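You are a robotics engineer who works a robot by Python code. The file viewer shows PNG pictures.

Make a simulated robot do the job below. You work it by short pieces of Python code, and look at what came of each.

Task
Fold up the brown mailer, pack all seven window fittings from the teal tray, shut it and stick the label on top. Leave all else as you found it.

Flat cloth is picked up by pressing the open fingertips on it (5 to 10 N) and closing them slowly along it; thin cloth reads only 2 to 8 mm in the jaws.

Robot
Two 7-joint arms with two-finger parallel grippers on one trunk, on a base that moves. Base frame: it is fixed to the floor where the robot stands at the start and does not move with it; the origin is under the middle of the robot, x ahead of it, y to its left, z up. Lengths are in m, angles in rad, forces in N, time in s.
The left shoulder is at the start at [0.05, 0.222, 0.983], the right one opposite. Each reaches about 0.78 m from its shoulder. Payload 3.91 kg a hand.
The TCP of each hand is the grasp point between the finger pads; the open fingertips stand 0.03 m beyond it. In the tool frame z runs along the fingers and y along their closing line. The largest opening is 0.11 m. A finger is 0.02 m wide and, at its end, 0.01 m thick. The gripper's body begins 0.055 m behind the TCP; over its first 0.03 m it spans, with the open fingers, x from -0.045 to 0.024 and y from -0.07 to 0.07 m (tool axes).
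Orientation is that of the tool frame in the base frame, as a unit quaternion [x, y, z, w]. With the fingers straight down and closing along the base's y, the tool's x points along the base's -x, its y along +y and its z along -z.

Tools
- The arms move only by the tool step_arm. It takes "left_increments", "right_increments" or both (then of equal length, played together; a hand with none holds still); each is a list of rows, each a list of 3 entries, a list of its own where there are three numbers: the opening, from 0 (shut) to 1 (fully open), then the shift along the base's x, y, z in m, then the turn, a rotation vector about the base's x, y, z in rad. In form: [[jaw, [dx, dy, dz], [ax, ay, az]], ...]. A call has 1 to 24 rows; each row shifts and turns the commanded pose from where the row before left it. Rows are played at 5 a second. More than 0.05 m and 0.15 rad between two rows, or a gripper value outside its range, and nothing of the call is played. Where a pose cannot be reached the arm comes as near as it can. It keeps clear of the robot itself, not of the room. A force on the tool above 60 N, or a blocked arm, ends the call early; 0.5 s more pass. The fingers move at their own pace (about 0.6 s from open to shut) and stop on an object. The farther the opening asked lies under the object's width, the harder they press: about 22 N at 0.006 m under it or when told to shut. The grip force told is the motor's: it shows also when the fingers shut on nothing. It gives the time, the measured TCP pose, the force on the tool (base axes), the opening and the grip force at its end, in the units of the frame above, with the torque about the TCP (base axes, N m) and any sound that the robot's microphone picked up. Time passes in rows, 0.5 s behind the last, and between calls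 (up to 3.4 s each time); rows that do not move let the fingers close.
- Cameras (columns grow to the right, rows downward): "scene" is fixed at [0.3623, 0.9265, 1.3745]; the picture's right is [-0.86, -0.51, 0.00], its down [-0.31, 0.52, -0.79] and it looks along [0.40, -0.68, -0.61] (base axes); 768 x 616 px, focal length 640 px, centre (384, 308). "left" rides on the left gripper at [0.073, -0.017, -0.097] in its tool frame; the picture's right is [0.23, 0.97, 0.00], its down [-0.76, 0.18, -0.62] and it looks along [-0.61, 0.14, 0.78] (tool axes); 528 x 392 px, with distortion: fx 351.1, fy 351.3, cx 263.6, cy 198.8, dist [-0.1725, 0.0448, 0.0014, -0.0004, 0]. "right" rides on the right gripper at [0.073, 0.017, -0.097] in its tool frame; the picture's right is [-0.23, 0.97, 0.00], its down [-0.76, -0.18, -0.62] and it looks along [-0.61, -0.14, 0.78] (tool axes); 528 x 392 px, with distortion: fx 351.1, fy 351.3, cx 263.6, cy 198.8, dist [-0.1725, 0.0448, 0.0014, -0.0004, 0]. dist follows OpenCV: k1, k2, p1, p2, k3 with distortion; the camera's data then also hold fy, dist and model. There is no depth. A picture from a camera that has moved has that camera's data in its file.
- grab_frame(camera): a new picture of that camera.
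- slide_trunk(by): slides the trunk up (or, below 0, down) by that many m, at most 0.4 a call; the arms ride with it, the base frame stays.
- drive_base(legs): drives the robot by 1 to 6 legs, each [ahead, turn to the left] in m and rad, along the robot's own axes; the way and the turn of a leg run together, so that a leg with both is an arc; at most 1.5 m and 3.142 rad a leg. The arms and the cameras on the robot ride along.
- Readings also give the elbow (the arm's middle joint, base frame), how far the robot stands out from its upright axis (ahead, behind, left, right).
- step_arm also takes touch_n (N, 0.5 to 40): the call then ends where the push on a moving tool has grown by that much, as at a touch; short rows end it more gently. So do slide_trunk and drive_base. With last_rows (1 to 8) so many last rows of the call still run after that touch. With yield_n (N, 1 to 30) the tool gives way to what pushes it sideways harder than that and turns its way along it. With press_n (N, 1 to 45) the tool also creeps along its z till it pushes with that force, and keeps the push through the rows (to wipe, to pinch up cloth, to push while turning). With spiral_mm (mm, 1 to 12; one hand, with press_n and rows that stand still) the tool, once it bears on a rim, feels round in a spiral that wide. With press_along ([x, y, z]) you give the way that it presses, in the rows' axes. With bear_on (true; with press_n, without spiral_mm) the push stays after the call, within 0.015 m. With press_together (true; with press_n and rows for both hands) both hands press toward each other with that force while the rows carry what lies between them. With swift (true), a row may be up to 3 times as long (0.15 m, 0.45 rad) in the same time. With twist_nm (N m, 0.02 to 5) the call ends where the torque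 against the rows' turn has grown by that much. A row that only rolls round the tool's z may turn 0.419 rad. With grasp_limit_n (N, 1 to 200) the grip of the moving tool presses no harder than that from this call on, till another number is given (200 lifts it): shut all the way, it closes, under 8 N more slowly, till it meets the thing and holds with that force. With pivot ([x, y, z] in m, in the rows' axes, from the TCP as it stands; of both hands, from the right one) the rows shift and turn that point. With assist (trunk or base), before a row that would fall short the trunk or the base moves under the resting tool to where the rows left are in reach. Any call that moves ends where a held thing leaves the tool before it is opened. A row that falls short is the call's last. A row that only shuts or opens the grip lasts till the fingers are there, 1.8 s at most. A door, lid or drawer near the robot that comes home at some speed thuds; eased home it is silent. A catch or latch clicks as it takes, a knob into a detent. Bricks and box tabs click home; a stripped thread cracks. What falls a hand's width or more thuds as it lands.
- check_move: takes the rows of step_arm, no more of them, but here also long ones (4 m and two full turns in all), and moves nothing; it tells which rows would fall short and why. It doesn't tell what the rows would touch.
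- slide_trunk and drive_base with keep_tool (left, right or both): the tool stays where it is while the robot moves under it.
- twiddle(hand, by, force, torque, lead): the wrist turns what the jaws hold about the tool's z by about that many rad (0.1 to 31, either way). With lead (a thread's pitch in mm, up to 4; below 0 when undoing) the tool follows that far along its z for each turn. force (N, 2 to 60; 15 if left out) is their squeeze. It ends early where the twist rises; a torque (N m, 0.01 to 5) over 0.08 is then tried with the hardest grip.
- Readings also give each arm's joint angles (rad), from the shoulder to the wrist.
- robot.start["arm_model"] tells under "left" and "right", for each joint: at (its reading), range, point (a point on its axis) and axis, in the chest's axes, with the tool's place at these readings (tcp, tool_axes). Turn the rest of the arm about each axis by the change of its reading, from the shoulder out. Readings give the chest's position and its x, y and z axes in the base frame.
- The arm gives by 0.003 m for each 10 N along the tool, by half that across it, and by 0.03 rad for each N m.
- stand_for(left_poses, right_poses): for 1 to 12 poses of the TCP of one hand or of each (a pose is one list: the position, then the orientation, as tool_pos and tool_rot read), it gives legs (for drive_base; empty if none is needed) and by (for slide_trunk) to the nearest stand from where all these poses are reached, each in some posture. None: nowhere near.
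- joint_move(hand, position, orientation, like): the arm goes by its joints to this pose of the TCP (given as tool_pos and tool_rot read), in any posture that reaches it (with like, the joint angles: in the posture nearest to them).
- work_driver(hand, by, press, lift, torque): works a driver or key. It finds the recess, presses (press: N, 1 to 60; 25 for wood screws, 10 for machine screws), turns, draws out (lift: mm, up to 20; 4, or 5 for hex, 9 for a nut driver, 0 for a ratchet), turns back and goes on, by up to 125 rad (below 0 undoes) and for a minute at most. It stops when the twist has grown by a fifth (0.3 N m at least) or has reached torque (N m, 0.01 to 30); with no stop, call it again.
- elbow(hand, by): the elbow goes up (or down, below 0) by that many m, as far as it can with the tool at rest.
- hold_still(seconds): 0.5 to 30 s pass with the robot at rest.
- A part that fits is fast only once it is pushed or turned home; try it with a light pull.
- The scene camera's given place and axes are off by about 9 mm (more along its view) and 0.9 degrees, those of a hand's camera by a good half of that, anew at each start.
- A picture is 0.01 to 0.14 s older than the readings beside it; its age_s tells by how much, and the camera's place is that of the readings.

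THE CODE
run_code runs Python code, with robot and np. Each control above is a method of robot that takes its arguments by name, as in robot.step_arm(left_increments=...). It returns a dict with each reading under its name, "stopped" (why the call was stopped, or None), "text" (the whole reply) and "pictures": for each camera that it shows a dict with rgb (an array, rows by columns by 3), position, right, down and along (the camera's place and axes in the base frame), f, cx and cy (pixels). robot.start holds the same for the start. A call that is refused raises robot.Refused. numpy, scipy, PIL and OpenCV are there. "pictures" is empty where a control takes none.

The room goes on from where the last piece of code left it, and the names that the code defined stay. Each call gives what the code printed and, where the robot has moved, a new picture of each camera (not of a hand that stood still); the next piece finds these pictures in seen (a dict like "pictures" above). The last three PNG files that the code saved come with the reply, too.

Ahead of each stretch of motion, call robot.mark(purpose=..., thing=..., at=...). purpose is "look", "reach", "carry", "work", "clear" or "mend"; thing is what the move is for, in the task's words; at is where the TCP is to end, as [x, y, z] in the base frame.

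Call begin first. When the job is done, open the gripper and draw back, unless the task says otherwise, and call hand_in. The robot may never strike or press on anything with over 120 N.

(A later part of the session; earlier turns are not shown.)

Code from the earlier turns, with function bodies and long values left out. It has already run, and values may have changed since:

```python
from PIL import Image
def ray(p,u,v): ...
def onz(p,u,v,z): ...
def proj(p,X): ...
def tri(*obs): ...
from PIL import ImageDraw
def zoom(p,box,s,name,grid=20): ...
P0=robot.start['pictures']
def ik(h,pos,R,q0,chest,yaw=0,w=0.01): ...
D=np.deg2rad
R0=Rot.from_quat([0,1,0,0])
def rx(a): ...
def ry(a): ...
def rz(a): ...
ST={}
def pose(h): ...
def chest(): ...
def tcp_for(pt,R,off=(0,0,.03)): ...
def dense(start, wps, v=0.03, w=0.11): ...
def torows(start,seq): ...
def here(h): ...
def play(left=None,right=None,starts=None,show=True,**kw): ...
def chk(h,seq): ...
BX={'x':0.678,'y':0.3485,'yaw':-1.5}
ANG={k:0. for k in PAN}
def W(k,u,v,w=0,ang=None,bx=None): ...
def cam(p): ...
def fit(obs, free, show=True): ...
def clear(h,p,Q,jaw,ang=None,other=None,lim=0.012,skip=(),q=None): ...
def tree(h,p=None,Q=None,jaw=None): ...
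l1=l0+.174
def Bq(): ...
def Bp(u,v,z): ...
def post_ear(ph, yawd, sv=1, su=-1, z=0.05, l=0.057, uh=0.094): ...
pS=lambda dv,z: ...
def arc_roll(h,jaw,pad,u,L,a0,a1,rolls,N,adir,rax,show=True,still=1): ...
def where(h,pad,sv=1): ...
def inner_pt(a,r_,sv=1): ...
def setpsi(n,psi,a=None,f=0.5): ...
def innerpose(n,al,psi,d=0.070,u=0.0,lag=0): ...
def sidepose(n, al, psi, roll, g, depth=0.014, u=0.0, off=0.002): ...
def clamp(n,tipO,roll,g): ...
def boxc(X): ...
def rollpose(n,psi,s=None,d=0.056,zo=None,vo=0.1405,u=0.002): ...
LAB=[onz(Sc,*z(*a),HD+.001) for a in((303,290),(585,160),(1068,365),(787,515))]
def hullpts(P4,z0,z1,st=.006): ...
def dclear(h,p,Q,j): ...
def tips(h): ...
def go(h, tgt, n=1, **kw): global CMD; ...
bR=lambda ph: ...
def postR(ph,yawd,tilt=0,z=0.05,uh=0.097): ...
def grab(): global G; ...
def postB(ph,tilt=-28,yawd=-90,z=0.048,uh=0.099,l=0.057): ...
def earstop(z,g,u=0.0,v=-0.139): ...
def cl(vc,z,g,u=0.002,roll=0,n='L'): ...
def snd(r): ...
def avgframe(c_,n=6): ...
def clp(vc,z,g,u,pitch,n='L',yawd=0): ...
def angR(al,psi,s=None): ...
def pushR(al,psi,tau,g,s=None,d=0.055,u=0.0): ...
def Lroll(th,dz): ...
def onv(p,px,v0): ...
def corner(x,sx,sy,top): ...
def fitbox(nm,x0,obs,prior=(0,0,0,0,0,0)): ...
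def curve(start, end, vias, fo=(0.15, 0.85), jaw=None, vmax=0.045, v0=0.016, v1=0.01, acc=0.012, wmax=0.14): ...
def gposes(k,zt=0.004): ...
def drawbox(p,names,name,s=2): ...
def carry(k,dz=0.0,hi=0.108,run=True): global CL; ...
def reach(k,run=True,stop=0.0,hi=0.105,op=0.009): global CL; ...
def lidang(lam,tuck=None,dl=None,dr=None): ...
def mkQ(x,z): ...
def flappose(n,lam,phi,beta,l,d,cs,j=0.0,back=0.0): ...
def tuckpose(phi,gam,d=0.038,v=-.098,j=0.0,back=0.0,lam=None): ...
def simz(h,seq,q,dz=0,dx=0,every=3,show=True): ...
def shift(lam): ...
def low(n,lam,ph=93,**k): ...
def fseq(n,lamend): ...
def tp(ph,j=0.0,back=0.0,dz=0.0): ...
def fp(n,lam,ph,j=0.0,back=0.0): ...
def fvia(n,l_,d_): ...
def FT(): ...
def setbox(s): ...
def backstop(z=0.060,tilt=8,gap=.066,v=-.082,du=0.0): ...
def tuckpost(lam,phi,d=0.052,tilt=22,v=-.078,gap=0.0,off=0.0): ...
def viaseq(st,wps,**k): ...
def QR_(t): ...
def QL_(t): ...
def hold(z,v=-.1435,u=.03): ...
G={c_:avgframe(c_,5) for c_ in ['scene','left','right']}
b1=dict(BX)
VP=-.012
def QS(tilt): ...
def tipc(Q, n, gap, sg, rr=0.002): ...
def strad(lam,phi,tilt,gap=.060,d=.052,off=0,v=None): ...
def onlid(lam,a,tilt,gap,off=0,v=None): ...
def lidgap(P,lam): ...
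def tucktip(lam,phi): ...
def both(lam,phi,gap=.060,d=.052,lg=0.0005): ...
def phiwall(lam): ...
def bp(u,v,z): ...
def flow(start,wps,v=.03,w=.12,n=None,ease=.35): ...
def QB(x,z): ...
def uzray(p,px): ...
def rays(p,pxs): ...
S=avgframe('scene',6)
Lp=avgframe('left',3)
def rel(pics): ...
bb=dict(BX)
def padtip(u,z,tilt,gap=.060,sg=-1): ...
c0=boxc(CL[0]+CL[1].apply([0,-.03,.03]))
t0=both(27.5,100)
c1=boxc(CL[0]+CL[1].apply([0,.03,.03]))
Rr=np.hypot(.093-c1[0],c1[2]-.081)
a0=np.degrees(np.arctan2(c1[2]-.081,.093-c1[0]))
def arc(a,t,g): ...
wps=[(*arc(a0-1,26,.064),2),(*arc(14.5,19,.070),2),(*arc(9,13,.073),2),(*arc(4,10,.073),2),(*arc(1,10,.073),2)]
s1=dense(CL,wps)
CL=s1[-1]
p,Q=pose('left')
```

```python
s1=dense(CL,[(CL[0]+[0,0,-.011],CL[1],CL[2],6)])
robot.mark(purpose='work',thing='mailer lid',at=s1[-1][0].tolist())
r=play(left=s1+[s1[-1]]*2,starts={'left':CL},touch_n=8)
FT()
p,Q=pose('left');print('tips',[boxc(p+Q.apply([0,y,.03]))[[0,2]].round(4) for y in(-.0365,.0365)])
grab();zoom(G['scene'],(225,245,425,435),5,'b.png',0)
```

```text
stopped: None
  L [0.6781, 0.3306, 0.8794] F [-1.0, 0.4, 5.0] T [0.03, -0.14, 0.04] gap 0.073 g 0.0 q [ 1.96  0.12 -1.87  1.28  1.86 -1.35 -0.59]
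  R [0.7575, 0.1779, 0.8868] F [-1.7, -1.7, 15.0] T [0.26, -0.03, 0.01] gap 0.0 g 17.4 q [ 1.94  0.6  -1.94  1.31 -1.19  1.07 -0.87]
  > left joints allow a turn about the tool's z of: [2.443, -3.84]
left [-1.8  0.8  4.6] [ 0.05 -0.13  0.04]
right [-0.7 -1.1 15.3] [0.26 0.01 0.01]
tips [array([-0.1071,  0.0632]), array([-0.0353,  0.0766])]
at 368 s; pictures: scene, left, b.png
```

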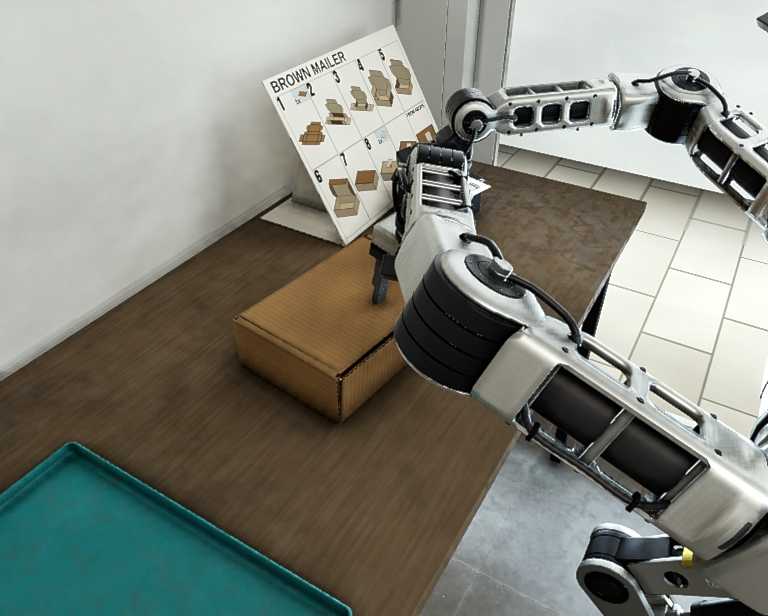

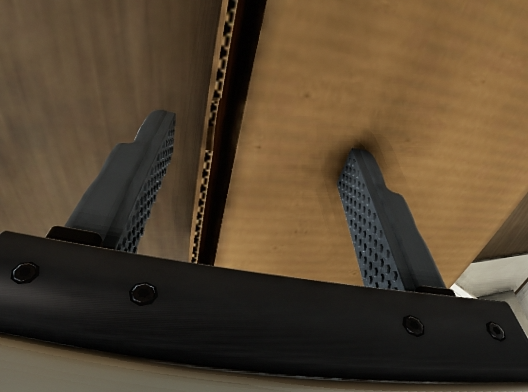

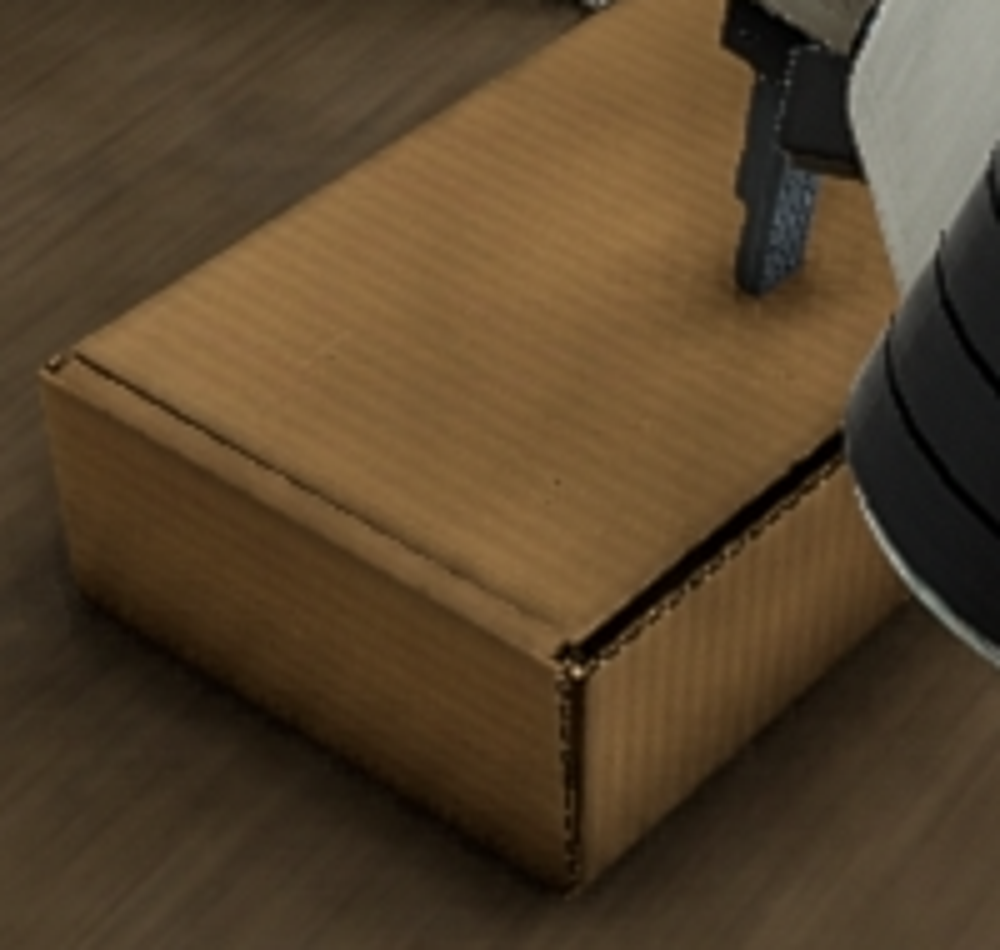

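```python
CL=s1[-1]
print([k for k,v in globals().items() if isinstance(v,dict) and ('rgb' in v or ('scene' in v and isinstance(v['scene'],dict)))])
import os,glob;print(sorted(glob.glob('*.png')))
print(np.round(LAB,4))
S=avgframe('scene',12)
zoom(S,(365,95,455,195),10,'a.png',0)
```

```text
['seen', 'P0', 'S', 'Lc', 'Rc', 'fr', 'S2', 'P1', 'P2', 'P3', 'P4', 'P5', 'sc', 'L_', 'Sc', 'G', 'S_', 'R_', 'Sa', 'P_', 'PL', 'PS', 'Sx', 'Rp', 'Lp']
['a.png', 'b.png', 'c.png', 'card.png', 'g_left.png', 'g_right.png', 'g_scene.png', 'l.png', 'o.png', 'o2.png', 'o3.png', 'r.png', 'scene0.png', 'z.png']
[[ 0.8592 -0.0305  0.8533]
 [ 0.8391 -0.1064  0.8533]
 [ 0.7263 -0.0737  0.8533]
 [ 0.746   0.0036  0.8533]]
at 368 s; pictures: a.png
```

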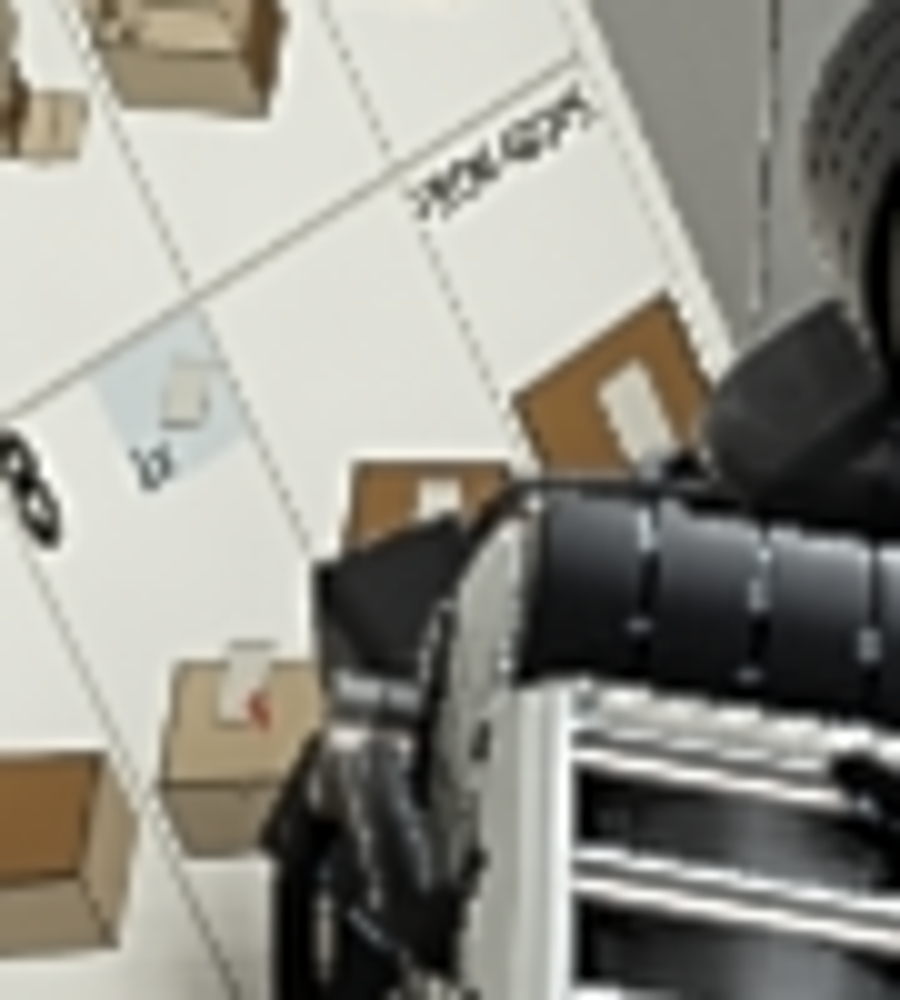

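View card.png

```text
The path card.png is not an absolute path, it should start with `/`. Maybe you meant /card.png?
```

```python
print(os.getcwd())
Image.open('card.png').save('a.png')
for k in ['P0','P1','P2','P3','P4','P5','Rc','Lc','R_','L_','P_','PL','Rp']:
    v=globals()[k]
    for kk,p in ([(k,v)] if 'rgb' in v else [(k+'.'+a,b) for a,b in v.items()]):
        pc=cam(p);X=LAB.mean(0)-np.array(p['position']);
        if X@np.array(p['along'])>0: print(kk,np.round(p['position'],2),proj(pc,LAB.mean(0)).round(0),round(np.linalg.norm(X),2))
zoom(P0['scene'] if 'scene' in P0 else P0,(400,120,510,240),8,'b.png',0)
```

```text
/workdir/runs/start0
Traceback (most recent call last):
  File "code212", line 7, in <module>
    pc=cam(p);X=LAB.mean(0)-np.array(p['position']);
                ^^^^^^^^
AttributeError: 'list' object has no attribute 'mean'
at 368 s; pictures: a.png
```

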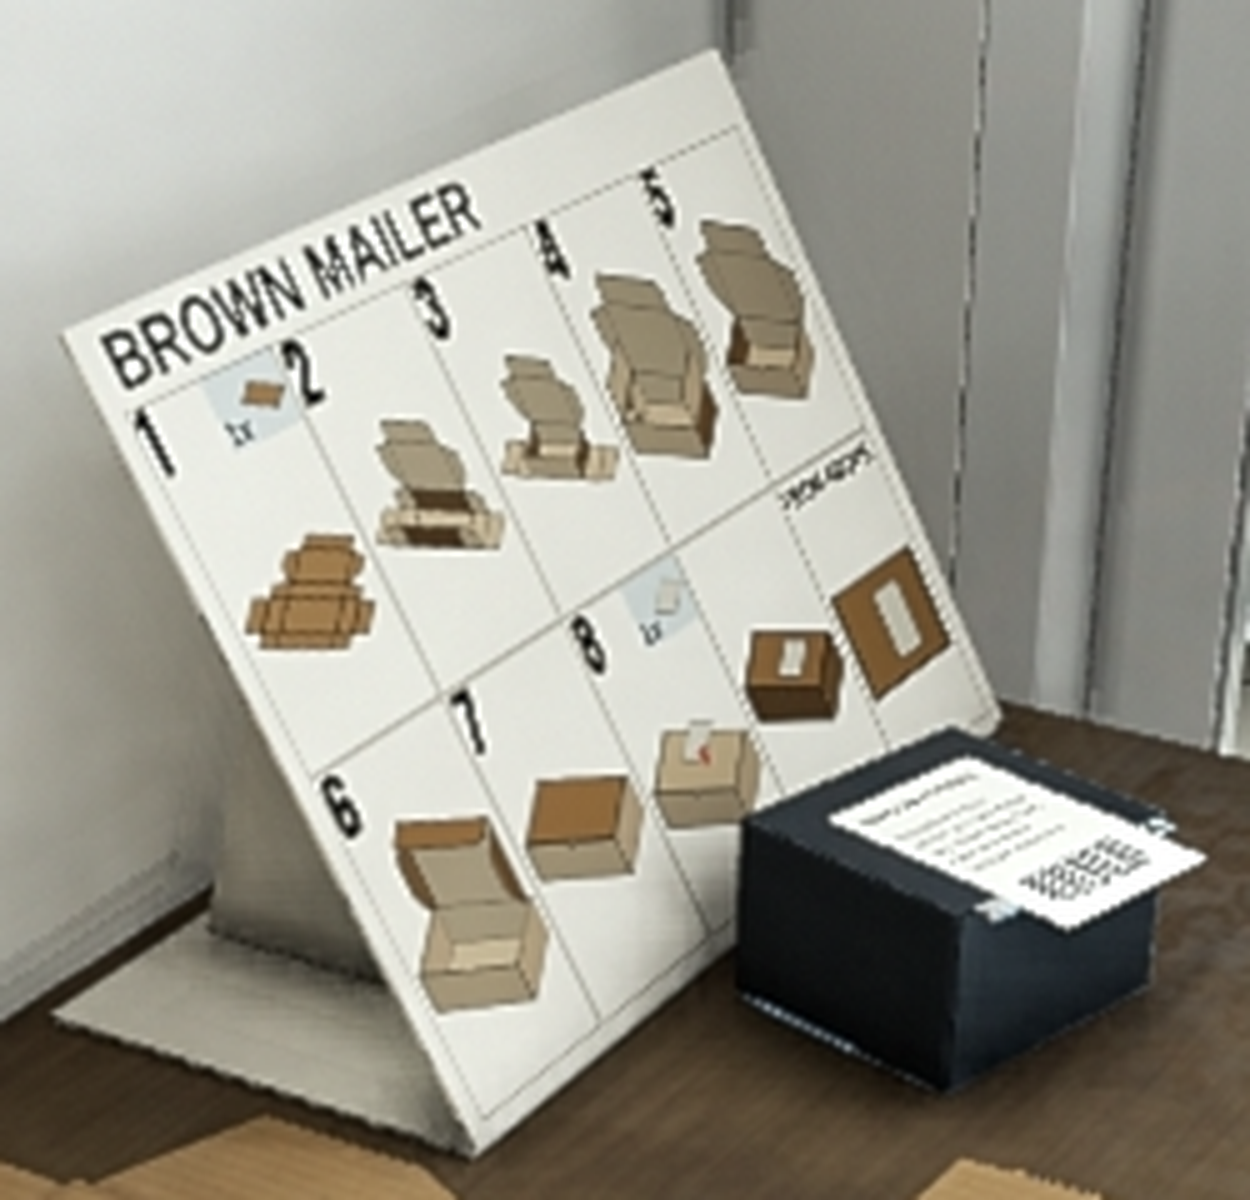

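```python
LAB=np.array(LAB);ANG.update(lidang(-1,84));ANG['dustL']=ANG['dustR']=88
c,yaw=chest()
def QP(psi,th,roll=0): return rz(psi)*ry(th)*rx(roll)*mkQ([0,1,0],[1,0,0])
PSI=-16.5;la=rz(PSI).apply([1,0,0]);NE=LAB[2:].mean(0);print(NE)
def pinch(dep,gap,th=6,dz=0): Q=QP(PSI,th);return tcp_for(NE+la*dep+[0,0,dz],Q),Q,gap/.11
def lay(z,th,ut=-.032,v=-.015,gap=0): Q=QP(BX['yaw'],th);return tcp_for(Bp(ut,v,z),Q),Q,gap/.11
def dab(u,z,v=-.015,tilt=24,side=10,gap=0):
    Q=Bq()*rx(-side)*ry(-tilt)*rz(-90)*R0;return tcp_for(Bp(u,v,z),Q,tipc(Q,np.array([0,0,-1.]),gap,-1)),Q,gap/.11
print((Bq().inv()*dab(0,0)[1]).apply([0,0,1]).round(2))
PRpre=pinch(-.022,.04)
h0=here('right')
sR=curve(h0,PRpre,[h0[0]+Bq().apply([-.005,-.01,.035]),bp(-.03,-.25,.15),PRpre[0]-la*.035+[0,0,.03]],fo=(0.08,.9),vmax=.035,v0=.010,v1=.008,wmax=.12)
PLw=dab(.048,.145)
h1=here('left')
sL=curve(h1,PLw,[h1[0]+[0,0,.04],PLw[0]+Bq().apply([-.03,0,.005])],fo=(0.25,.95),vmax=.02,v0=.006,v1=.006,jaw=([0,.4,.9,1],[h1[2],h1[2],0,0]))
print(len(sL),len(sR))
qL=np.array(ST['left_joint angles']);qR=np.array(ST['right_joint angles'])
for i in range(max(len(sL),len(sR))):
    a=sL[min(i,len(sL)-1)];b=sR[min(i,len(sR)-1)]
    qL,e,_=ik('left',a[0],a[1],qL,c,yaw);qR,e2,_=ik('right',b[0],b[1],qR,c,yaw)
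    print(i,'L',qL.round(1),round(e,3),clear('left',*a,other=tree('right',*b),lim=.01,q=qL),'R',b[0].round(3),qR.round(1),round(e2,3),clear('right',*b,lim=.02,q=qR),dclear('right',*b))
chk('left',sL);chk('right',sR)
for nm,P in [('pinch',pinch(.02,0)),('lift',pinch(-.02,0,dz=.06)),('mid',lay(.13,8,v=-.2,ut=-.03)),('lay',lay(.096,10)),('back',lay(.096,10,ut=-.10,gap=.02))]:
    qR,e2,_=ik('right',P[0],P[1],qR,c,yaw);print(nm,P[0].round(3),qR.round(2),round(e2,3),clear('right',*P,lim=.02,q=qR,other=tree('left',*(dab(.048,.081) if nm in('lay','back') else PLw))),dclear('right',*P))
P=dab(.048,.078);print(ik('left',P[0],P[1],qL,c,yaw))
```

```text
[ 0.7362 -0.035   0.8533]
[ 0.41 -0.16 -0.9 ]
9 14
0 L [ 2.   0.1 -1.9  1.3  1.9 -1.4 -0.6] 0.0 ['f+/lid 9'] R [0.754 0.173 0.9  ] [ 2.   0.6 -1.9  1.3 -1.2  1.1 -0.9] 0.0 ['f+/sideR 16', 'f+/spineR 16', 'f+/innerR 18', 'f-/lid 19', 'f-/sideR 13', 'f-/spineR 13', 'f-/innerR 15', 'f-/dustR 19'] {}
1 L [ 2.   0.1 -1.8  1.2  1.9 -1.4 -0.7] 0.0 [] R [0.745 0.161 0.914] [ 2.   0.7 -2.   1.4 -1.3  1.1 -0.8] 0.0 [] {}
2 L [ 2.   0.1 -1.8  1.1  1.9 -1.4 -0.7] 0.0 [] R [0.734 0.146 0.922] [ 2.1  0.8 -2.   1.6 -1.4  1.  -0.7] 0.0 [] {}
3 L [ 2.   0.1 -1.8  1.   1.9 -1.4 -0.7] 0.0 [] R [0.722 0.13  0.926] [ 2.2  0.8 -2.   1.7 -1.6  1.  -0.5] 0.0 [] {}
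4 L [ 2.   0.  -1.8  1.   1.9 -1.4 -0.8] 0.0 [] R [0.711 0.113 0.927] [ 2.2  0.9 -2.1  1.9 -1.8  1.  -0.4] 0.0 [] {}
5 L [ 2.   0.  -1.8  0.9  1.9 -1.3 -0.8] 0.0 [] R [0.7   0.096 0.925] [ 2.2  1.  -2.1  2.  -2.   1.  -0.3] 0.0 [] {}
6 L [ 2.   0.  -1.8  0.8  1.9 -1.3 -0.9] 0.0 [] R [0.691 0.079 0.922] [ 2.2  1.1 -2.1  2.1 -2.2  1.  -0.2] 0.0 [] {}
7 L [ 1.9 -0.  -1.8  0.7  1.9 -1.3 -0.9] 0.0 [] R [0.682 0.062 0.917] [ 2.2  1.1 -2.1  2.2 -2.4  1.  -0.1] 0.0 [] {}
8 L [ 1.9 -0.1 -1.8  0.6  1.9 -1.3 -1. ] 0.0 [] R [0.674 0.044 0.91 ] [ 2.1  1.2 -2.2  2.2 -2.6  1.1 -0. ] 0.0 [] {}
9 L [ 1.9 -0.1 -1.8  0.6  1.9 -1.3 -1. ] 0.0 [] R [0.668 0.027 0.902] [ 2.1  1.3 -2.2  2.3 -2.8  1.1  0.1] 0.0 [] {}
10 L [ 1.9 -0.1 -1.8  0.6  1.9 -1.3 -1. ] 0.0 [] R [0.665 0.01  0.892] [ 1.5  1.4 -1.5  2.3 -2.8  1.1 -0.1] 0.008 [] {}
11 L [ 1.9 -0.1 -1.8  0.6  1.9 -1.3 -1. ] 0.0 [] R [ 0.668 -0.006  0.88 ] [ 0.4 -0.4  0.7  2.2 -2.8  1.  -2.3] 0.008 [] {}
12 L [ 1.9 -0.1 -1.8  0.6  1.9 -1.3 -1. ] 0.0 [] R [ 0.678 -0.017  0.865] [ 0.4 -0.4  0.7  2.1 -2.8  0.9 -2.3] 0.005 [] {}
13 L [ 1.9 -0.1 -1.8  0.6  1.9 -1.3 -1. ] 0.0 [] R [ 0.686 -0.02   0.856] [ 0.4 -0.4  0.7  2.1 -2.8  0.9 -2.3] 0.004 ['body/table 17', 'arm/table 17'] {'f+': 27}
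left 9 every row is in reach
right 14 right hand would fall short: row 11, 12, 13 (row 11: joint 5 at its end (1 is at the shoulder); short by 0.017 m and 0.105 rad; another posture of the arm reaches the last pose; with assist the robot looks for a place from which the rows are in reach)
pinch [ 0.727 -0.032  0.856] [ 0.57 -0.38  0.76  1.93 -2.84  0.85 -2.45] 0.004 ['body/table 17', 'arm/table 0'] {'f+': 0, 'f-': 0}
lift [ 0.688 -0.021  0.916] [ 0.57 -0.38  0.73  2.15 -2.84  1.06 -2.39] 0.01 [] {}
mid [0.67  0.142 0.914] [ 0.22 -0.38  0.26  2.3  -2.84  0.99 -2.16] 0.023 [] {}
lay [0.693 0.326 0.881] [ 0.07 -0.38 -0.16  1.96 -2.84  0.44 -2.19] 0.043 ['f+/lid 17', 'f+/OTHER 24', 'f-/front 11', 'f-/lid 7', 'f-/tuck 10', 'arm/table 0'] {}
back [0.625 0.335 0.881] [-0.23 -0.38 -0.3   2.16 -2.84  0.32 -2.27] 0.048 ['f-/front 9', 'arm/table 17'] {}
(array([ 1.8228, -0.0116, -1.8289,  0.7862,  1.8061, -1.1349, -0.8709]), np.float64(1.1060866169154729e-05), np.float64(6.94881696596272e-05))
at 368 s; pictures: scene
```

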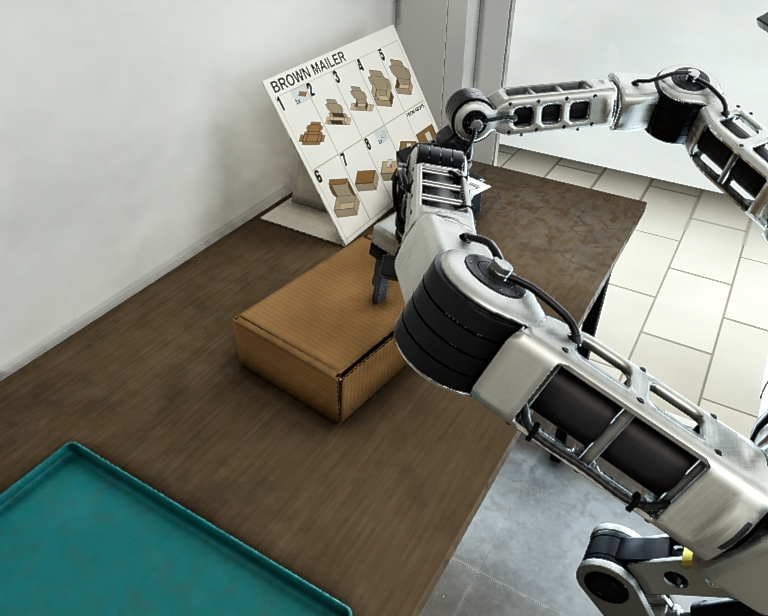

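```python
def QPl(psi,th,off):  # label frame: heading psi, far end down by th; the hand is turned by off about the label's normal
    return rz(psi)*ry(th)*rz(off)*mkQ([0,1,0],[1,0,0])
OFF=-20
def pinch(dep,gap,th=6,dz=0,back=0,off=None):
    Q=QPl(PSI,th,OFF if off is None else off);return tcp_for(NE+la*dep+[0,0,dz],Q,(0,0,.03+back)),Q,gap/.11
def lay(z,th,ut=-.034,v=-.015,gap=0,back=0,off=None):
    Q=QPl(BX['yaw'],th,OFF if off is None else off);return tcp_for(Bp(ut,v,z),Q,(0,0,.03+back)),Q,gap/.11
for OFF in (-12,-20,-28):
    PRpre=pinch(.019,.04,back=.04)
    sR=curve(h0,PRpre,[h0[0]+Bq().apply([-.005,-.01,.035]),bp(-.03,-.25,.15),PRpre[0]-PRpre[1].apply([0,0,.02])+[0,0,.03]],fo=(0.08,.9),vmax=.035,v0=.010,v1=.008,wmax=.12)
    rest=[pinch(.019,0),pinch(-.02,0,dz=.06),lay(.13,8,v=-.2),lay(.13,8),lay(.096,10),lay(.096,10,back=.06,gap=.02)]
    print(OFF,robot.check_move(right_increments=torows(h0,sR+rest),left_increments=torows(h1,sL+[sL[-1]]*(len(sR)+len(rest)-len(sL))))['text'])
```

```text
-12 right hand would fall short: row 12, 13, 14, 15, 16, 17 (row 12: joint 3, 5 at its end (1 is at the shoulder); short by 0.014 m and 0.087 rad; another posture of the arm reaches the last pose; with assist the robot looks for a place from which the rows are in reach)
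-20 right hand would fall short: row 16 (row 16: joint 3, 5 at its end (1 is at the shoulder); short by 0.021 m and 0.017 rad; another posture of the arm reaches the last pose; with assist the robot looks for a place from which the rows are in reach)
-28 every row is in reach
at 368 s; pictures: scene
```

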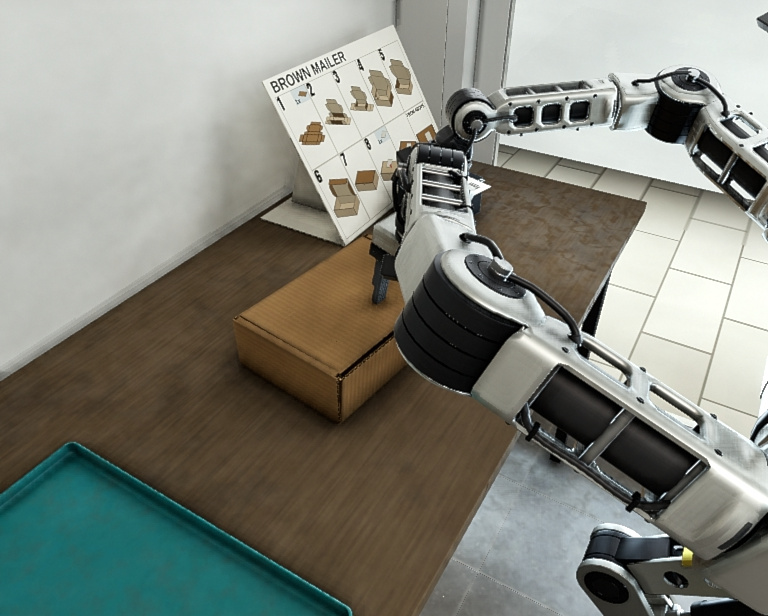

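```python
OFF=-28
PRpre=pinch(.016,.04,back=.042)
sR=curve(h0,PRpre,[h0[0]+Bq().apply([-.005,-.012,.035]),bp(-.035,-.25,.15),PRpre[0]-PRpre[1].apply([0,0,.02])+[0,0,.03]],fo=(0.10,.9),vmax=.035,v0=.010,v1=.008,wmax=.11)
PLw=dab(.035,.150)
sL=curve(h1,PLw,[h1[0]+[0,0,.04],PLw[0]+Bq().apply([-.03,0,.005])],fo=(0.25,.95),vmax=.016,v0=.005,v1=.006,acc=.006,jaw=([0,.4,.9,1],[h1[2],h1[2],0,0]))
print(len(sL),len(sR))
qL=np.array(ST['left_joint angles']);qR=np.array(ST['right_joint angles'])
for i in range(max(len(sL),len(sR))):
    a=sL[min(i,len(sL)-1)];b=sR[min(i,len(sR)-1)]
    qL,e,_=ik('left',a[0],a[1],qL,c,yaw);qR,e2,_=ik('right',b[0],b[1],qR,c,yaw)
    print(i,'L',clear('left',*a,other=tree('right',*b),lim=.01,q=qL),'R',b[0].round(3),qR.round(1),round(e2,3),clear('right',*b,lim=.025,q=qR),dclear('right',*b))
for nm,P in [('pinch',pinch(.016,0)),('lift',pinch(-.02,0,dz=.06)),('mid',lay(.13,8,v=-.2,ut=-.043)),('lay',lay(.095,9,ut=-.043)),('open',lay(.098,9,ut=-.043,gap=.012)),('back',lay(.098,9,ut=-.043,back=.05,gap=.012))]:
    qR,e2,_=ik('right',P[0],P[1],qR,c,yaw);print(nm,P[0].round(3),qR.round(2),round(e2,3),clear('right',*P,lim=.025,q=qR,other=tree('left',*(dab(.042,.081) if nm in('lay','back','open') else PLw))),dclear('right',*P))
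chk('left',sL);chk('right',sR)
```

```text
11 17
0 L ['f+/lid 5'] R [0.754 0.172 0.9  ] [ 2.   0.6 -1.9  1.3 -1.2  1.1 -0.9] 0.0 ['f+/lid 21', 'f+/earBR 21', 'f+/sideR 16', 'f+/spineR 16', 'f+/innerR 18', 'f+/dustR 21', 'f-/lid 19', 'f-/earBR 21', 'f-/sideR 13', 'f-/spineR 13', 'f-/innerR 16', 'f-/dustR 19'] {}
1 L ['f-/front 9'] R [0.747 0.163 0.912] [ 2.   0.7 -2.   1.4 -1.2  1.1 -0.8] 0.0 [] {}
2 L [] R [0.74  0.154 0.918] [ 2.1  0.7 -2.   1.5 -1.4  1.1 -0.7] 0.0 [] {}
3 L [] R [0.732 0.144 0.923] [ 2.1  0.7 -2.1  1.6 -1.5  1.  -0.5] 0.0 [] {}
4 L [] R [0.724 0.134 0.925] [ 2.2  0.7 -2.1  1.7 -1.6  1.  -0.4] 0.0 [] {}
5 L [] R [0.715 0.124 0.926] [ 2.2  0.8 -2.1  1.8 -1.8  1.1 -0.2] 0.0 [] {}
6 L [] R [0.708 0.113 0.927] [ 2.2  0.8 -2.2  1.9 -1.9  1.1 -0.1] 0.0 [] {}
7 L [] R [0.701 0.102 0.926] [ 2.3  0.8 -2.2  2.  -2.   1.2  0. ] 0.0 [] {}
8 L [] R [0.695 0.09  0.924] [ 2.3  0.8 -2.2  2.  -2.1  1.2  0.1] 0.0 [] {}
9 L [] R [0.69  0.078 0.921] [ 2.3  0.8 -2.3  2.1 -2.3  1.3  0.2] 0.0 [] {}
10 L [] R [0.688 0.067 0.916] [ 2.2  0.8 -2.3  2.1 -2.4  1.4  0.3] 0.0 [] {}
11 L [] R [0.687 0.055 0.91 ] [ 2.2  0.8 -2.3  2.1 -2.5  1.5  0.4] 0.0 [] {}
12 L [] R [0.687 0.044 0.902] [ 2.2  0.7 -2.4  2.1 -2.6  1.6  0.5] 0.0 [] {}
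13 L [] R [0.689 0.034 0.894] [ 2.1  0.7 -2.4  2.1 -2.6  1.6  0.6] 0.0 [] {}
14 L [] R [0.691 0.026 0.884] [ 2.   0.7 -2.4  2.  -2.7  1.7  0.6] 0.0 [] {}
15 L [] R [0.696 0.016 0.871] [ 2.   0.6 -2.5  2.  -2.7  1.8  0.7] 0.0 [] {'f-': 23}
16 L [] R [0.7   0.011 0.86 ] [ 2.   0.6 -2.5  1.9 -2.8  1.7  0.7] 0.0 ['body/table 18'] {'f+': 26, 'f-': 23}
pinch [ 0.73  -0.019  0.856] [ 1.95  0.65 -2.49  1.79 -2.79  1.6   0.67] 0.0 ['body/table 14'] {'f+': 0, 'f-': 0}
lift [ 0.696 -0.008  0.916] [ 2.14  0.73 -2.48  2.   -2.72  1.69  0.58] 0.0 [] {}
mid [0.662 0.158 0.914] [ 2.03  0.37 -2.22  2.08 -2.51  1.94  0.66] 0.0 ['body/front 21', 'body/earFR 22', 'body/sideR 23'] {}
lay [0.687 0.341 0.879] [ 1.8  -0.2  -2.08  1.45 -2.39  1.97  0.56] 0.0 ['f+/front 24', 'f+/lid 16', 'f+/tuck 23', 'f+/OTHER 23', 'f-/front 8', 'f-/lid 4', 'f-/tuck 7', 'f-/OTHER 37', 'body/front 17', 'body/OTHER 35'] {}
open [0.687 0.341 0.882] [ 1.81 -0.2  -2.08  1.45 -2.39  1.97  0.55] 0.0 ['f+/lid 25', 'f+/OTHER 16', 'f-/front 5', 'f-/lid 1', 'f-/tuck 4', 'f-/OTHER 40', 'body/front 17', 'body/OTHER 34'] {}
back [0.647 0.37  0.889] [ 1.92 -0.34 -2.12  1.48 -2.17  1.99  0.67] 0.0 ['f+/OTHER 36', 'f-/front 10', 'f-/lid 11', 'f-/tuck 11'] {}
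left 11 every row is in reach
right 17 every row is in reach
at 368 s; pictures: scene
```

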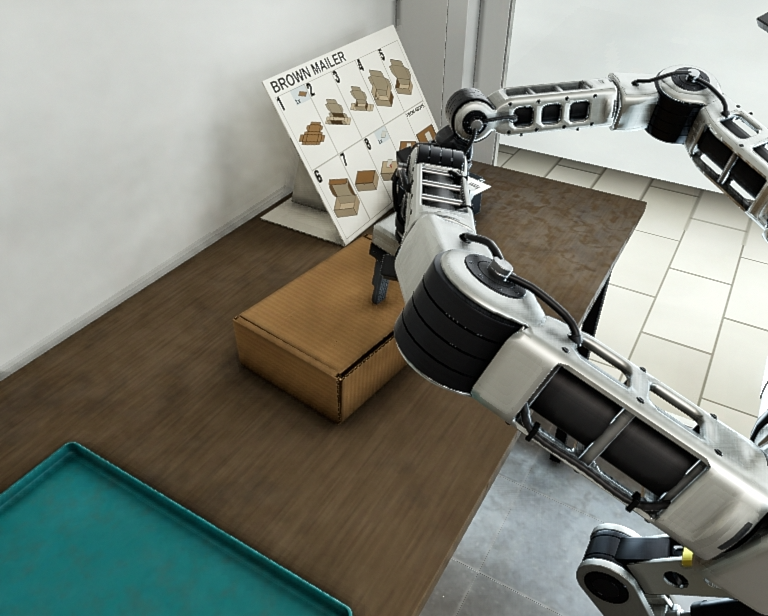

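```python
TH=8
PRpre=pinch(.016,.04,th=TH,back=.042)
h0c=(h0[0]+[0,0,-.006],h0[1],0.0)
sR=curve(h0c,PRpre,[h0[0]+Bq().apply([-.004,-.010,.035]),bp(-.035,-.25,.15),PRpre[0]-PRpre[1].apply([0,0,.02])+[0,0,.03]],fo=(0.12,.9),vmax=.035,v0=.010,v1=.008,wmax=.11)
sL=curve(CL,PLw,[CL[0]+[0,0,.045],PLw[0]+Bq().apply([-.03,0,.005])],fo=(0.3,.95),vmax=.016,v0=.005,v1=.006,acc=.006,jaw=([0,.45,.9,1],[CL[2],CL[2],0,0]))
robot.mark(purpose='reach',thing='label',at=PRpre[0].tolist())
r=play(left=sL,right=sR,starts={'left':CL,'right':h0c})
print(PRpre[0],PLw[0]);CL=sL[-1];CR=here('right')
grab()
```

```text
stopped: None
  L [0.7841, 0.3198, 0.9625] F [-0.5, 0.2, 0.3] T [0.01, -0.01, 0.01] gap 0.0 g 17.4 q [ 1.96 -0.   -1.8   0.78  1.88 -1.25 -0.89]
  R [0.7007, 0.0097, 0.8557] F [0.4, -0.2, 0.0] T [0.01, -0.01, -0.01] gap 0.0401 g 0.1 q [ 1.92  0.67 -2.4   1.92 -2.74  1.74  0.63]
  > left joints allow a turn about the tool's z of: [2.094, -4.014]
  > right joints allow a turn about the tool's z of: [2.443, -3.665]
[0.7007 0.0107 0.8622] [0.7851 0.3184 0.9604]
at 372 s; pictures: scene, right, left
```

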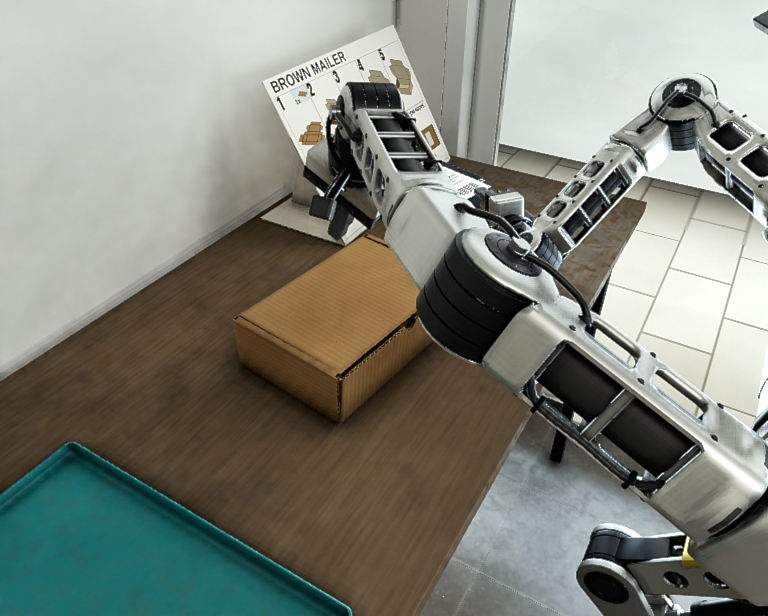

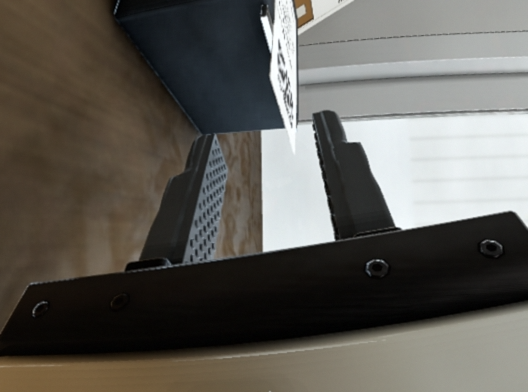

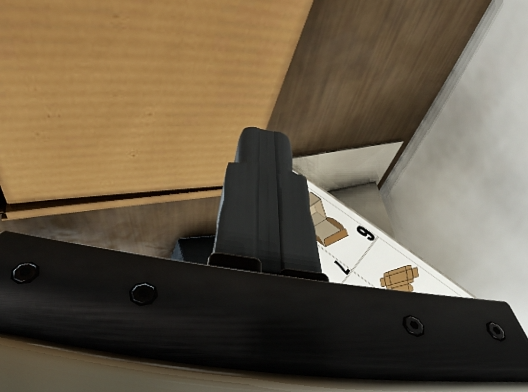

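```python
Rp=avgframe('right',4);S=avgframe('scene',6)
zoom(Rp,(230,0,340,170),6,'a.png',10)
print(proj(cam(Rp),LAB).round(1),proj(cam(S),LAB).round(1))
zoom(S,(225,225,445,435),5,'b.png',0)
zoom(S,(435,160,505,215),12,'c.png',10)
```

```text
[[266.  -79. ]
 [287.7  22.5]
 [287.2 162.9]
 [256.2  77.7]] [[414.8 178.5]
 [443.  165.5]
 [491.3 186. ]
 [463.2 201. ]]
at 372 s; pictures: a.png, b.png, c.png
```

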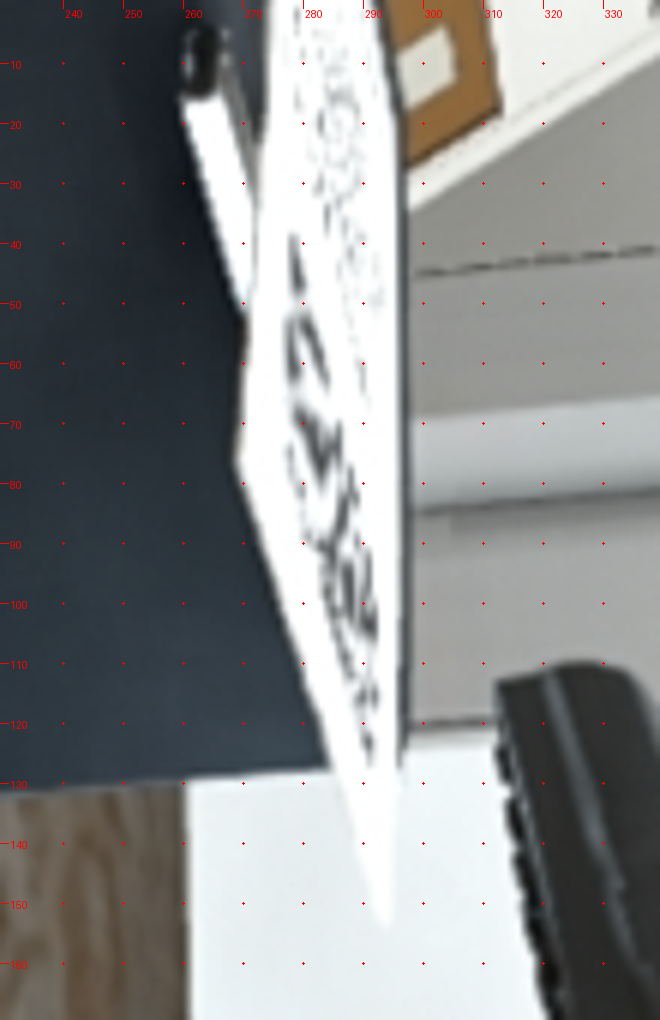

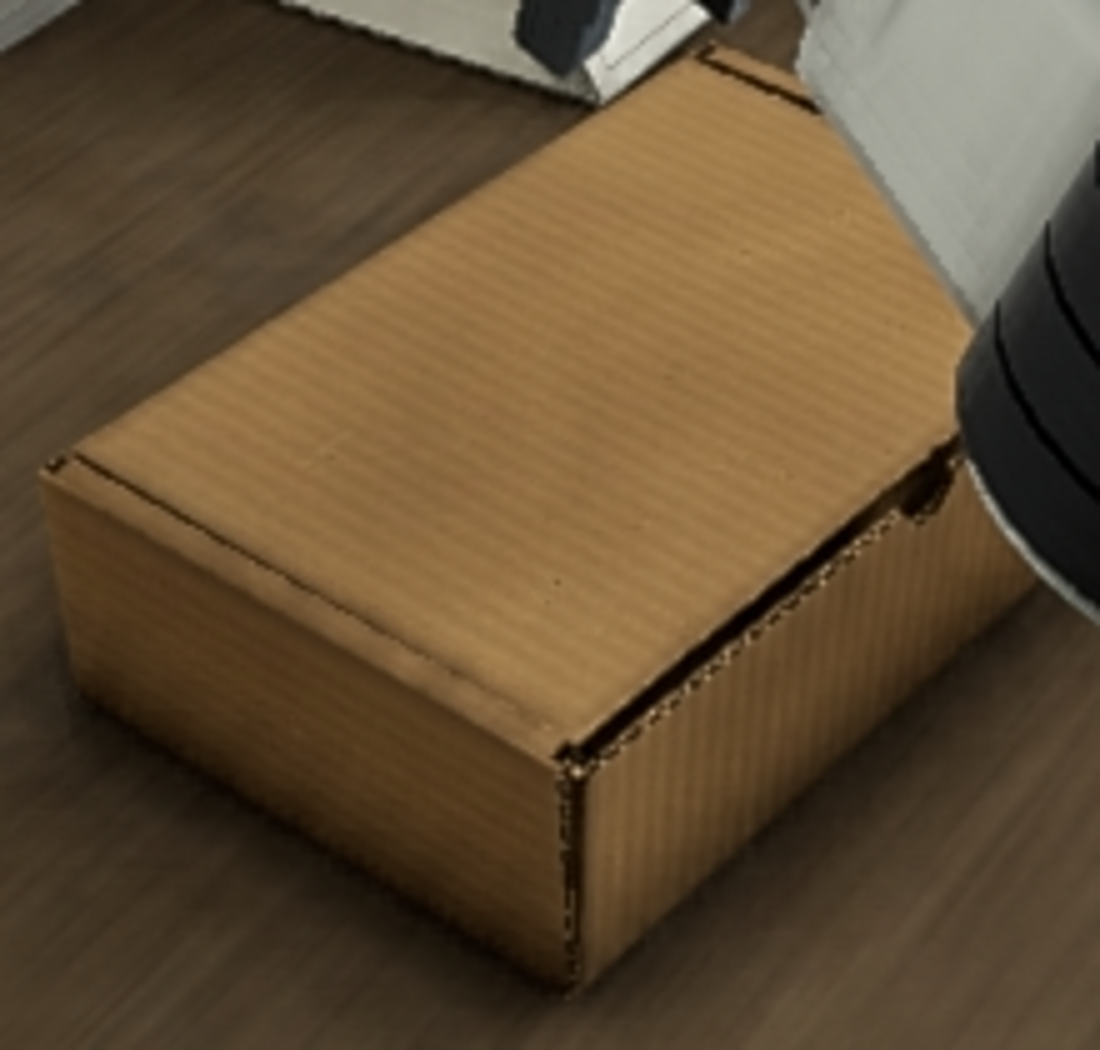

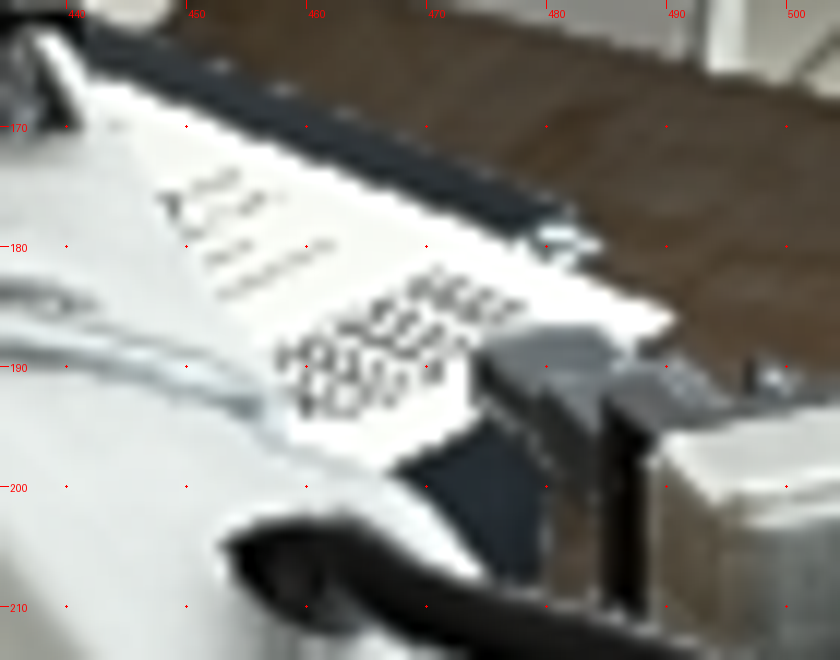

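```python
Sc_=cam(S)
cR=tri((Sc_,491.0,186.0),(Rp,294,155));cL=tri((Sc_,463.2,201.0),(Rp,268.6,76.5));cF=tri((Sc_,443,165.5),(Rp,295.5,19))
print(cR,cL,cF)
print('bar',tri((Sc_,447.0,197.0),(Rp,262.5,15.5)),tri((Sc_,449.0,196.0),(Rp,263,10)))
for px in [(294,155),(268.6,76.5),(295.5,19)]:
    o,d=ray(Rp,*px);print(o.round(4),d.round(3))
print('disp corner',onz(Rp,202,133,0.78),onz(Rp,113,14,0.78))
# fingertips as seen
p,Q=pose('right');print(proj(Rp,[p+Q.apply([.01,.02,.03]),p+Q.apply([.01,-.02,.03]),p+Q.apply([-.01,-.02,.03])]))
```

```text
(array([ 0.7269, -0.0667,  0.8575]), [0.0026, 0.0026]) (array([0.7405, 0.0159, 0.8604]), [0.0003, 0.0003]) (array([ 0.8325, -0.0927,  0.8605]), [0.0002, 0.0002])
bar (array([0.7739, 0.0059, 0.8558]), [0.0022, 0.0022]) (array([0.7716, 0.0086, 0.8581]), [0.0005, 0.0005])
[0.6876 0.1289 0.8817] [ 0.207 -0.971 -0.116]
[0.6876 0.1289 0.8817] [ 0.416 -0.894 -0.168]
[0.6876 0.1289 0.8817] [ 0.545 -0.835 -0.08 ]
disp corner [ 0.7641 -0.1224  0.78  ] [ 0.7943 -0.0031  0.78  ]
[[305.4092 117.1619]
 [209.1049 137.5656]
 [223.3367 176.3447]]
at 372 s; pictures: none, as the robot has not moved
```

```python
NE=np.array([0.7352,-0.032,0.8558])
PRg=pinch(.016,.016,th=TH)
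CR=here('right')
sR=curve(CR,PRg,[pinch(.016,.03,th=TH,back=.022)[0]],vmax=.014,v0=.008,v1=.005,fo=(0,1))
robot.mark(purpose='reach',thing='label',at=PRg[0].tolist())
r=play(right=sR+[sR[-1]]);print(PRg[0]);CR=sR[-1]
Rp=avgframe('right',3);zoom(Rp,(200,30,340,230),5,'a.png',10)
```

```text
stopped: None
  L [0.7841, 0.3198, 0.9627] F [0.3, -0.8, 0.0] T [-0.03, -0.01, -0.01] gap 0.0 g 17.5 q [ 1.96 -0.01 -1.8   0.78  1.88 -1.25 -0.89]
  R [0.7289, -0.0144, 0.8599] F [-0.5, 0.1, -0.2] T [0.01, -0.02, 0.04] gap 0.0162 g 0.1 q [ 1.96  0.69 -2.44  1.82 -2.77  1.6   0.6 ]
  > right joints allow a turn about the tool's z of: [2.443, -3.665]
[ 0.7294 -0.0156  0.8595]
at 373 s; pictures: scene, right, a.png
```

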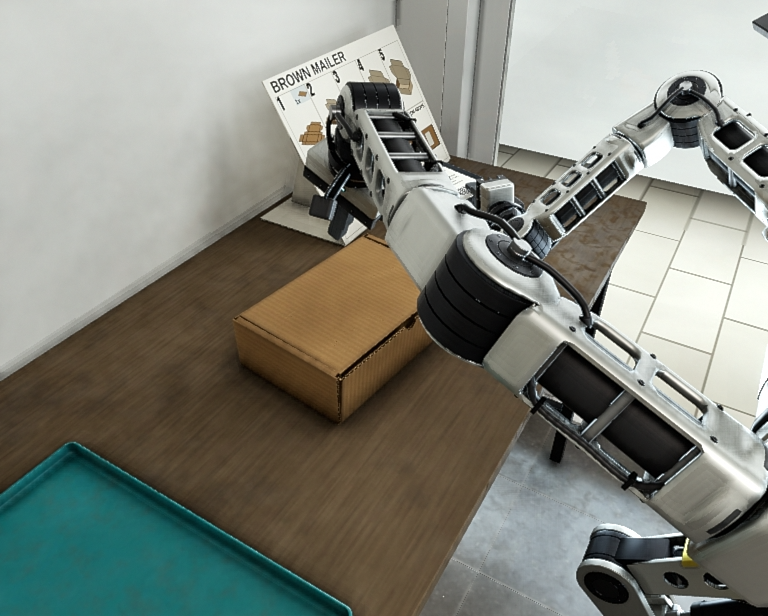

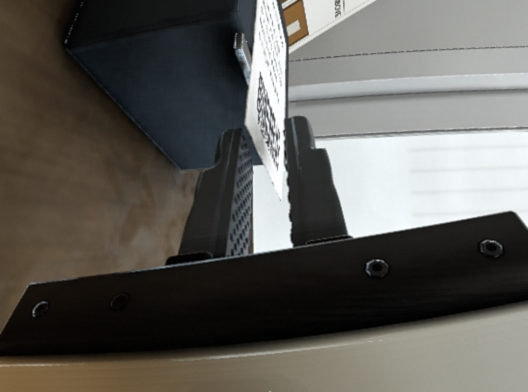

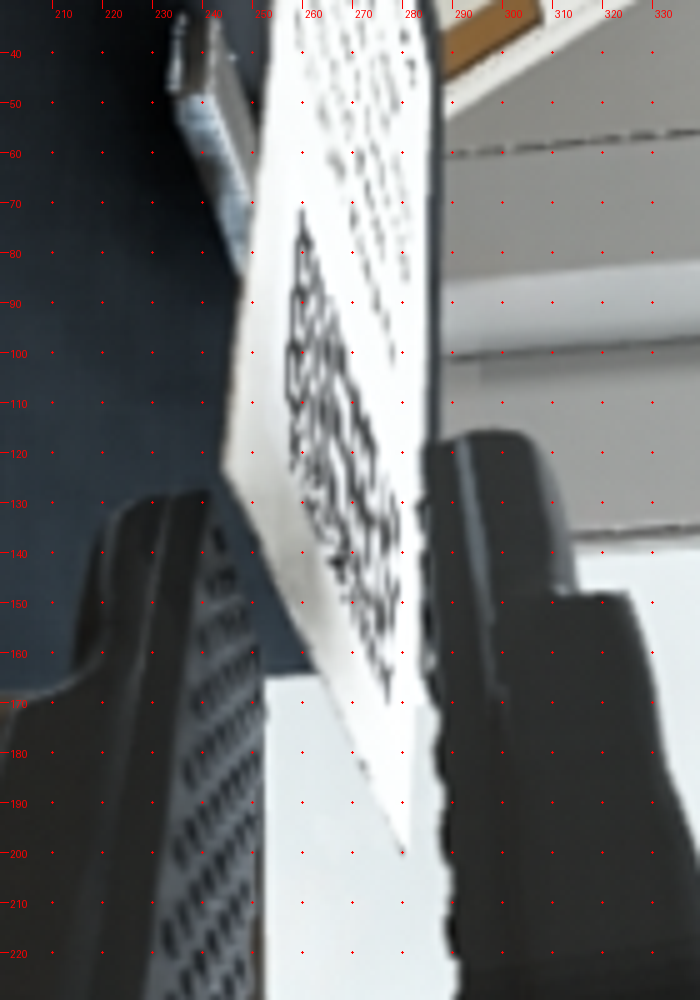

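```python
p,Q=pose('right')
def tl(X): return Q.inv().apply(np.array(X)-p).round(4)
def tr2(o1,d1,px):
    o2,d2=ray(Rp,*px);A=np.zeros((3,3));b=np.zeros(3)
    for o,d in((o1,d1/np.linalg.norm(d1)),(o2,d2)): M=np.eye(3)-np.outer(d,d);A+=M;b+=M@o
    return np.linalg.solve(A,b)
o1=np.array([0.6876,0.1289,0.8817])
XR=tr2(o1,np.array([.207,-.971,-.116]),(280.3,200));XL=tr2(o1,np.array([.416,-.894,-.168]),(244,123))
print(XR.round(4),XL.round(4),np.linalg.norm(XR-XL),tl(XR),tl(XL),tl((XR+XL)/2))
for z in (.855,.857,.859): print(z,tl(onz(Rp,280.3,200,z)),tl(onz(Rp,244,123,z)),np.linalg.norm(onz(Rp,280.3,200,z)-onz(Rp,244,123,z)).round(4))
print(proj(Rp,[p+Q.apply([.01,.008,.03]),p+Q.apply([.01,-.008,.03]),p+Q.apply([-.01,-.008,.03])]))
```

```text
[ 0.7352 -0.0928  0.8543] [ 0.7558 -0.0162  0.8536] 0.07928406287945484 [-0.0514 -0.0013  0.0597] [ 0.0178 -0.0024  0.021 ] [-0.0168 -0.0019  0.0404]
0.855 [-0.0447 -0.0012  0.052 ] [ 0.0221 -0.0017  0.0133] 0.0772
0.857 [-0.0366  0.0001  0.0419] [ 0.0256 -0.0004  0.0058] 0.072
0.859 [-0.0286  0.0013  0.0319] [ 0.0291  0.0008 -0.0016] 0.0667
[[277.5474 126.0728]
 [238.7159 134.2176]
 [251.0128 173.97  ]]
at 373 s; pictures: none, as the robot has not moved
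```

```python
S=avgframe('scene',10)
box=(440,155,510,215);s=14
im=Image.fromarray(S['rgb']).crop(box).resize((70*s,60*s),Image.BICUBIC);d=ImageDraw.Draw(im)
def ln(Xs,col): d.line([tuple((q-box[:2]+.5)*s) for q in proj(cam(S),np.array(Xs))],fill=col,width=1)
for y in (.018,.008): ln([p+Q.apply([x,y,z]) for x,z in((.01,0.003),(.01,.03),(-.01,.03),(-.01,.003))],(255,0,0))
L2=np.array([onz(cam(S),*px,.855) for px in [(414.8,178.5),(443,165.5),(491.0,186),(463.2,201),(414.8,178.5)]]);ln(L2,(0,255,0));print(L2.round(4),[tl(x) for x in L2[2:4]])
im.save('a.png')
Lp=avgframe('left',2)
print(proj(Lp,L2))
```

```text
[[ 0.8576 -0.0275  0.855 ]
 [ 0.8375 -0.1031  0.855 ]
 [ 0.7256 -0.0702  0.855 ]
 [ 0.7447  0.0066  0.855 ]
 [ 0.8576 -0.0275  0.855 ]] [array([-0.0419, -0.0029,  0.0372]), array([ 0.0264, -0.0035, -0.0028])]
[[241.4085 285.1992]
 [223.2607 309.2328]
 [147.3018 321.7441]
 [156.4386 296.5073]
 [241.4085 285.1992]]
at 373 s; pictures: a.png
```

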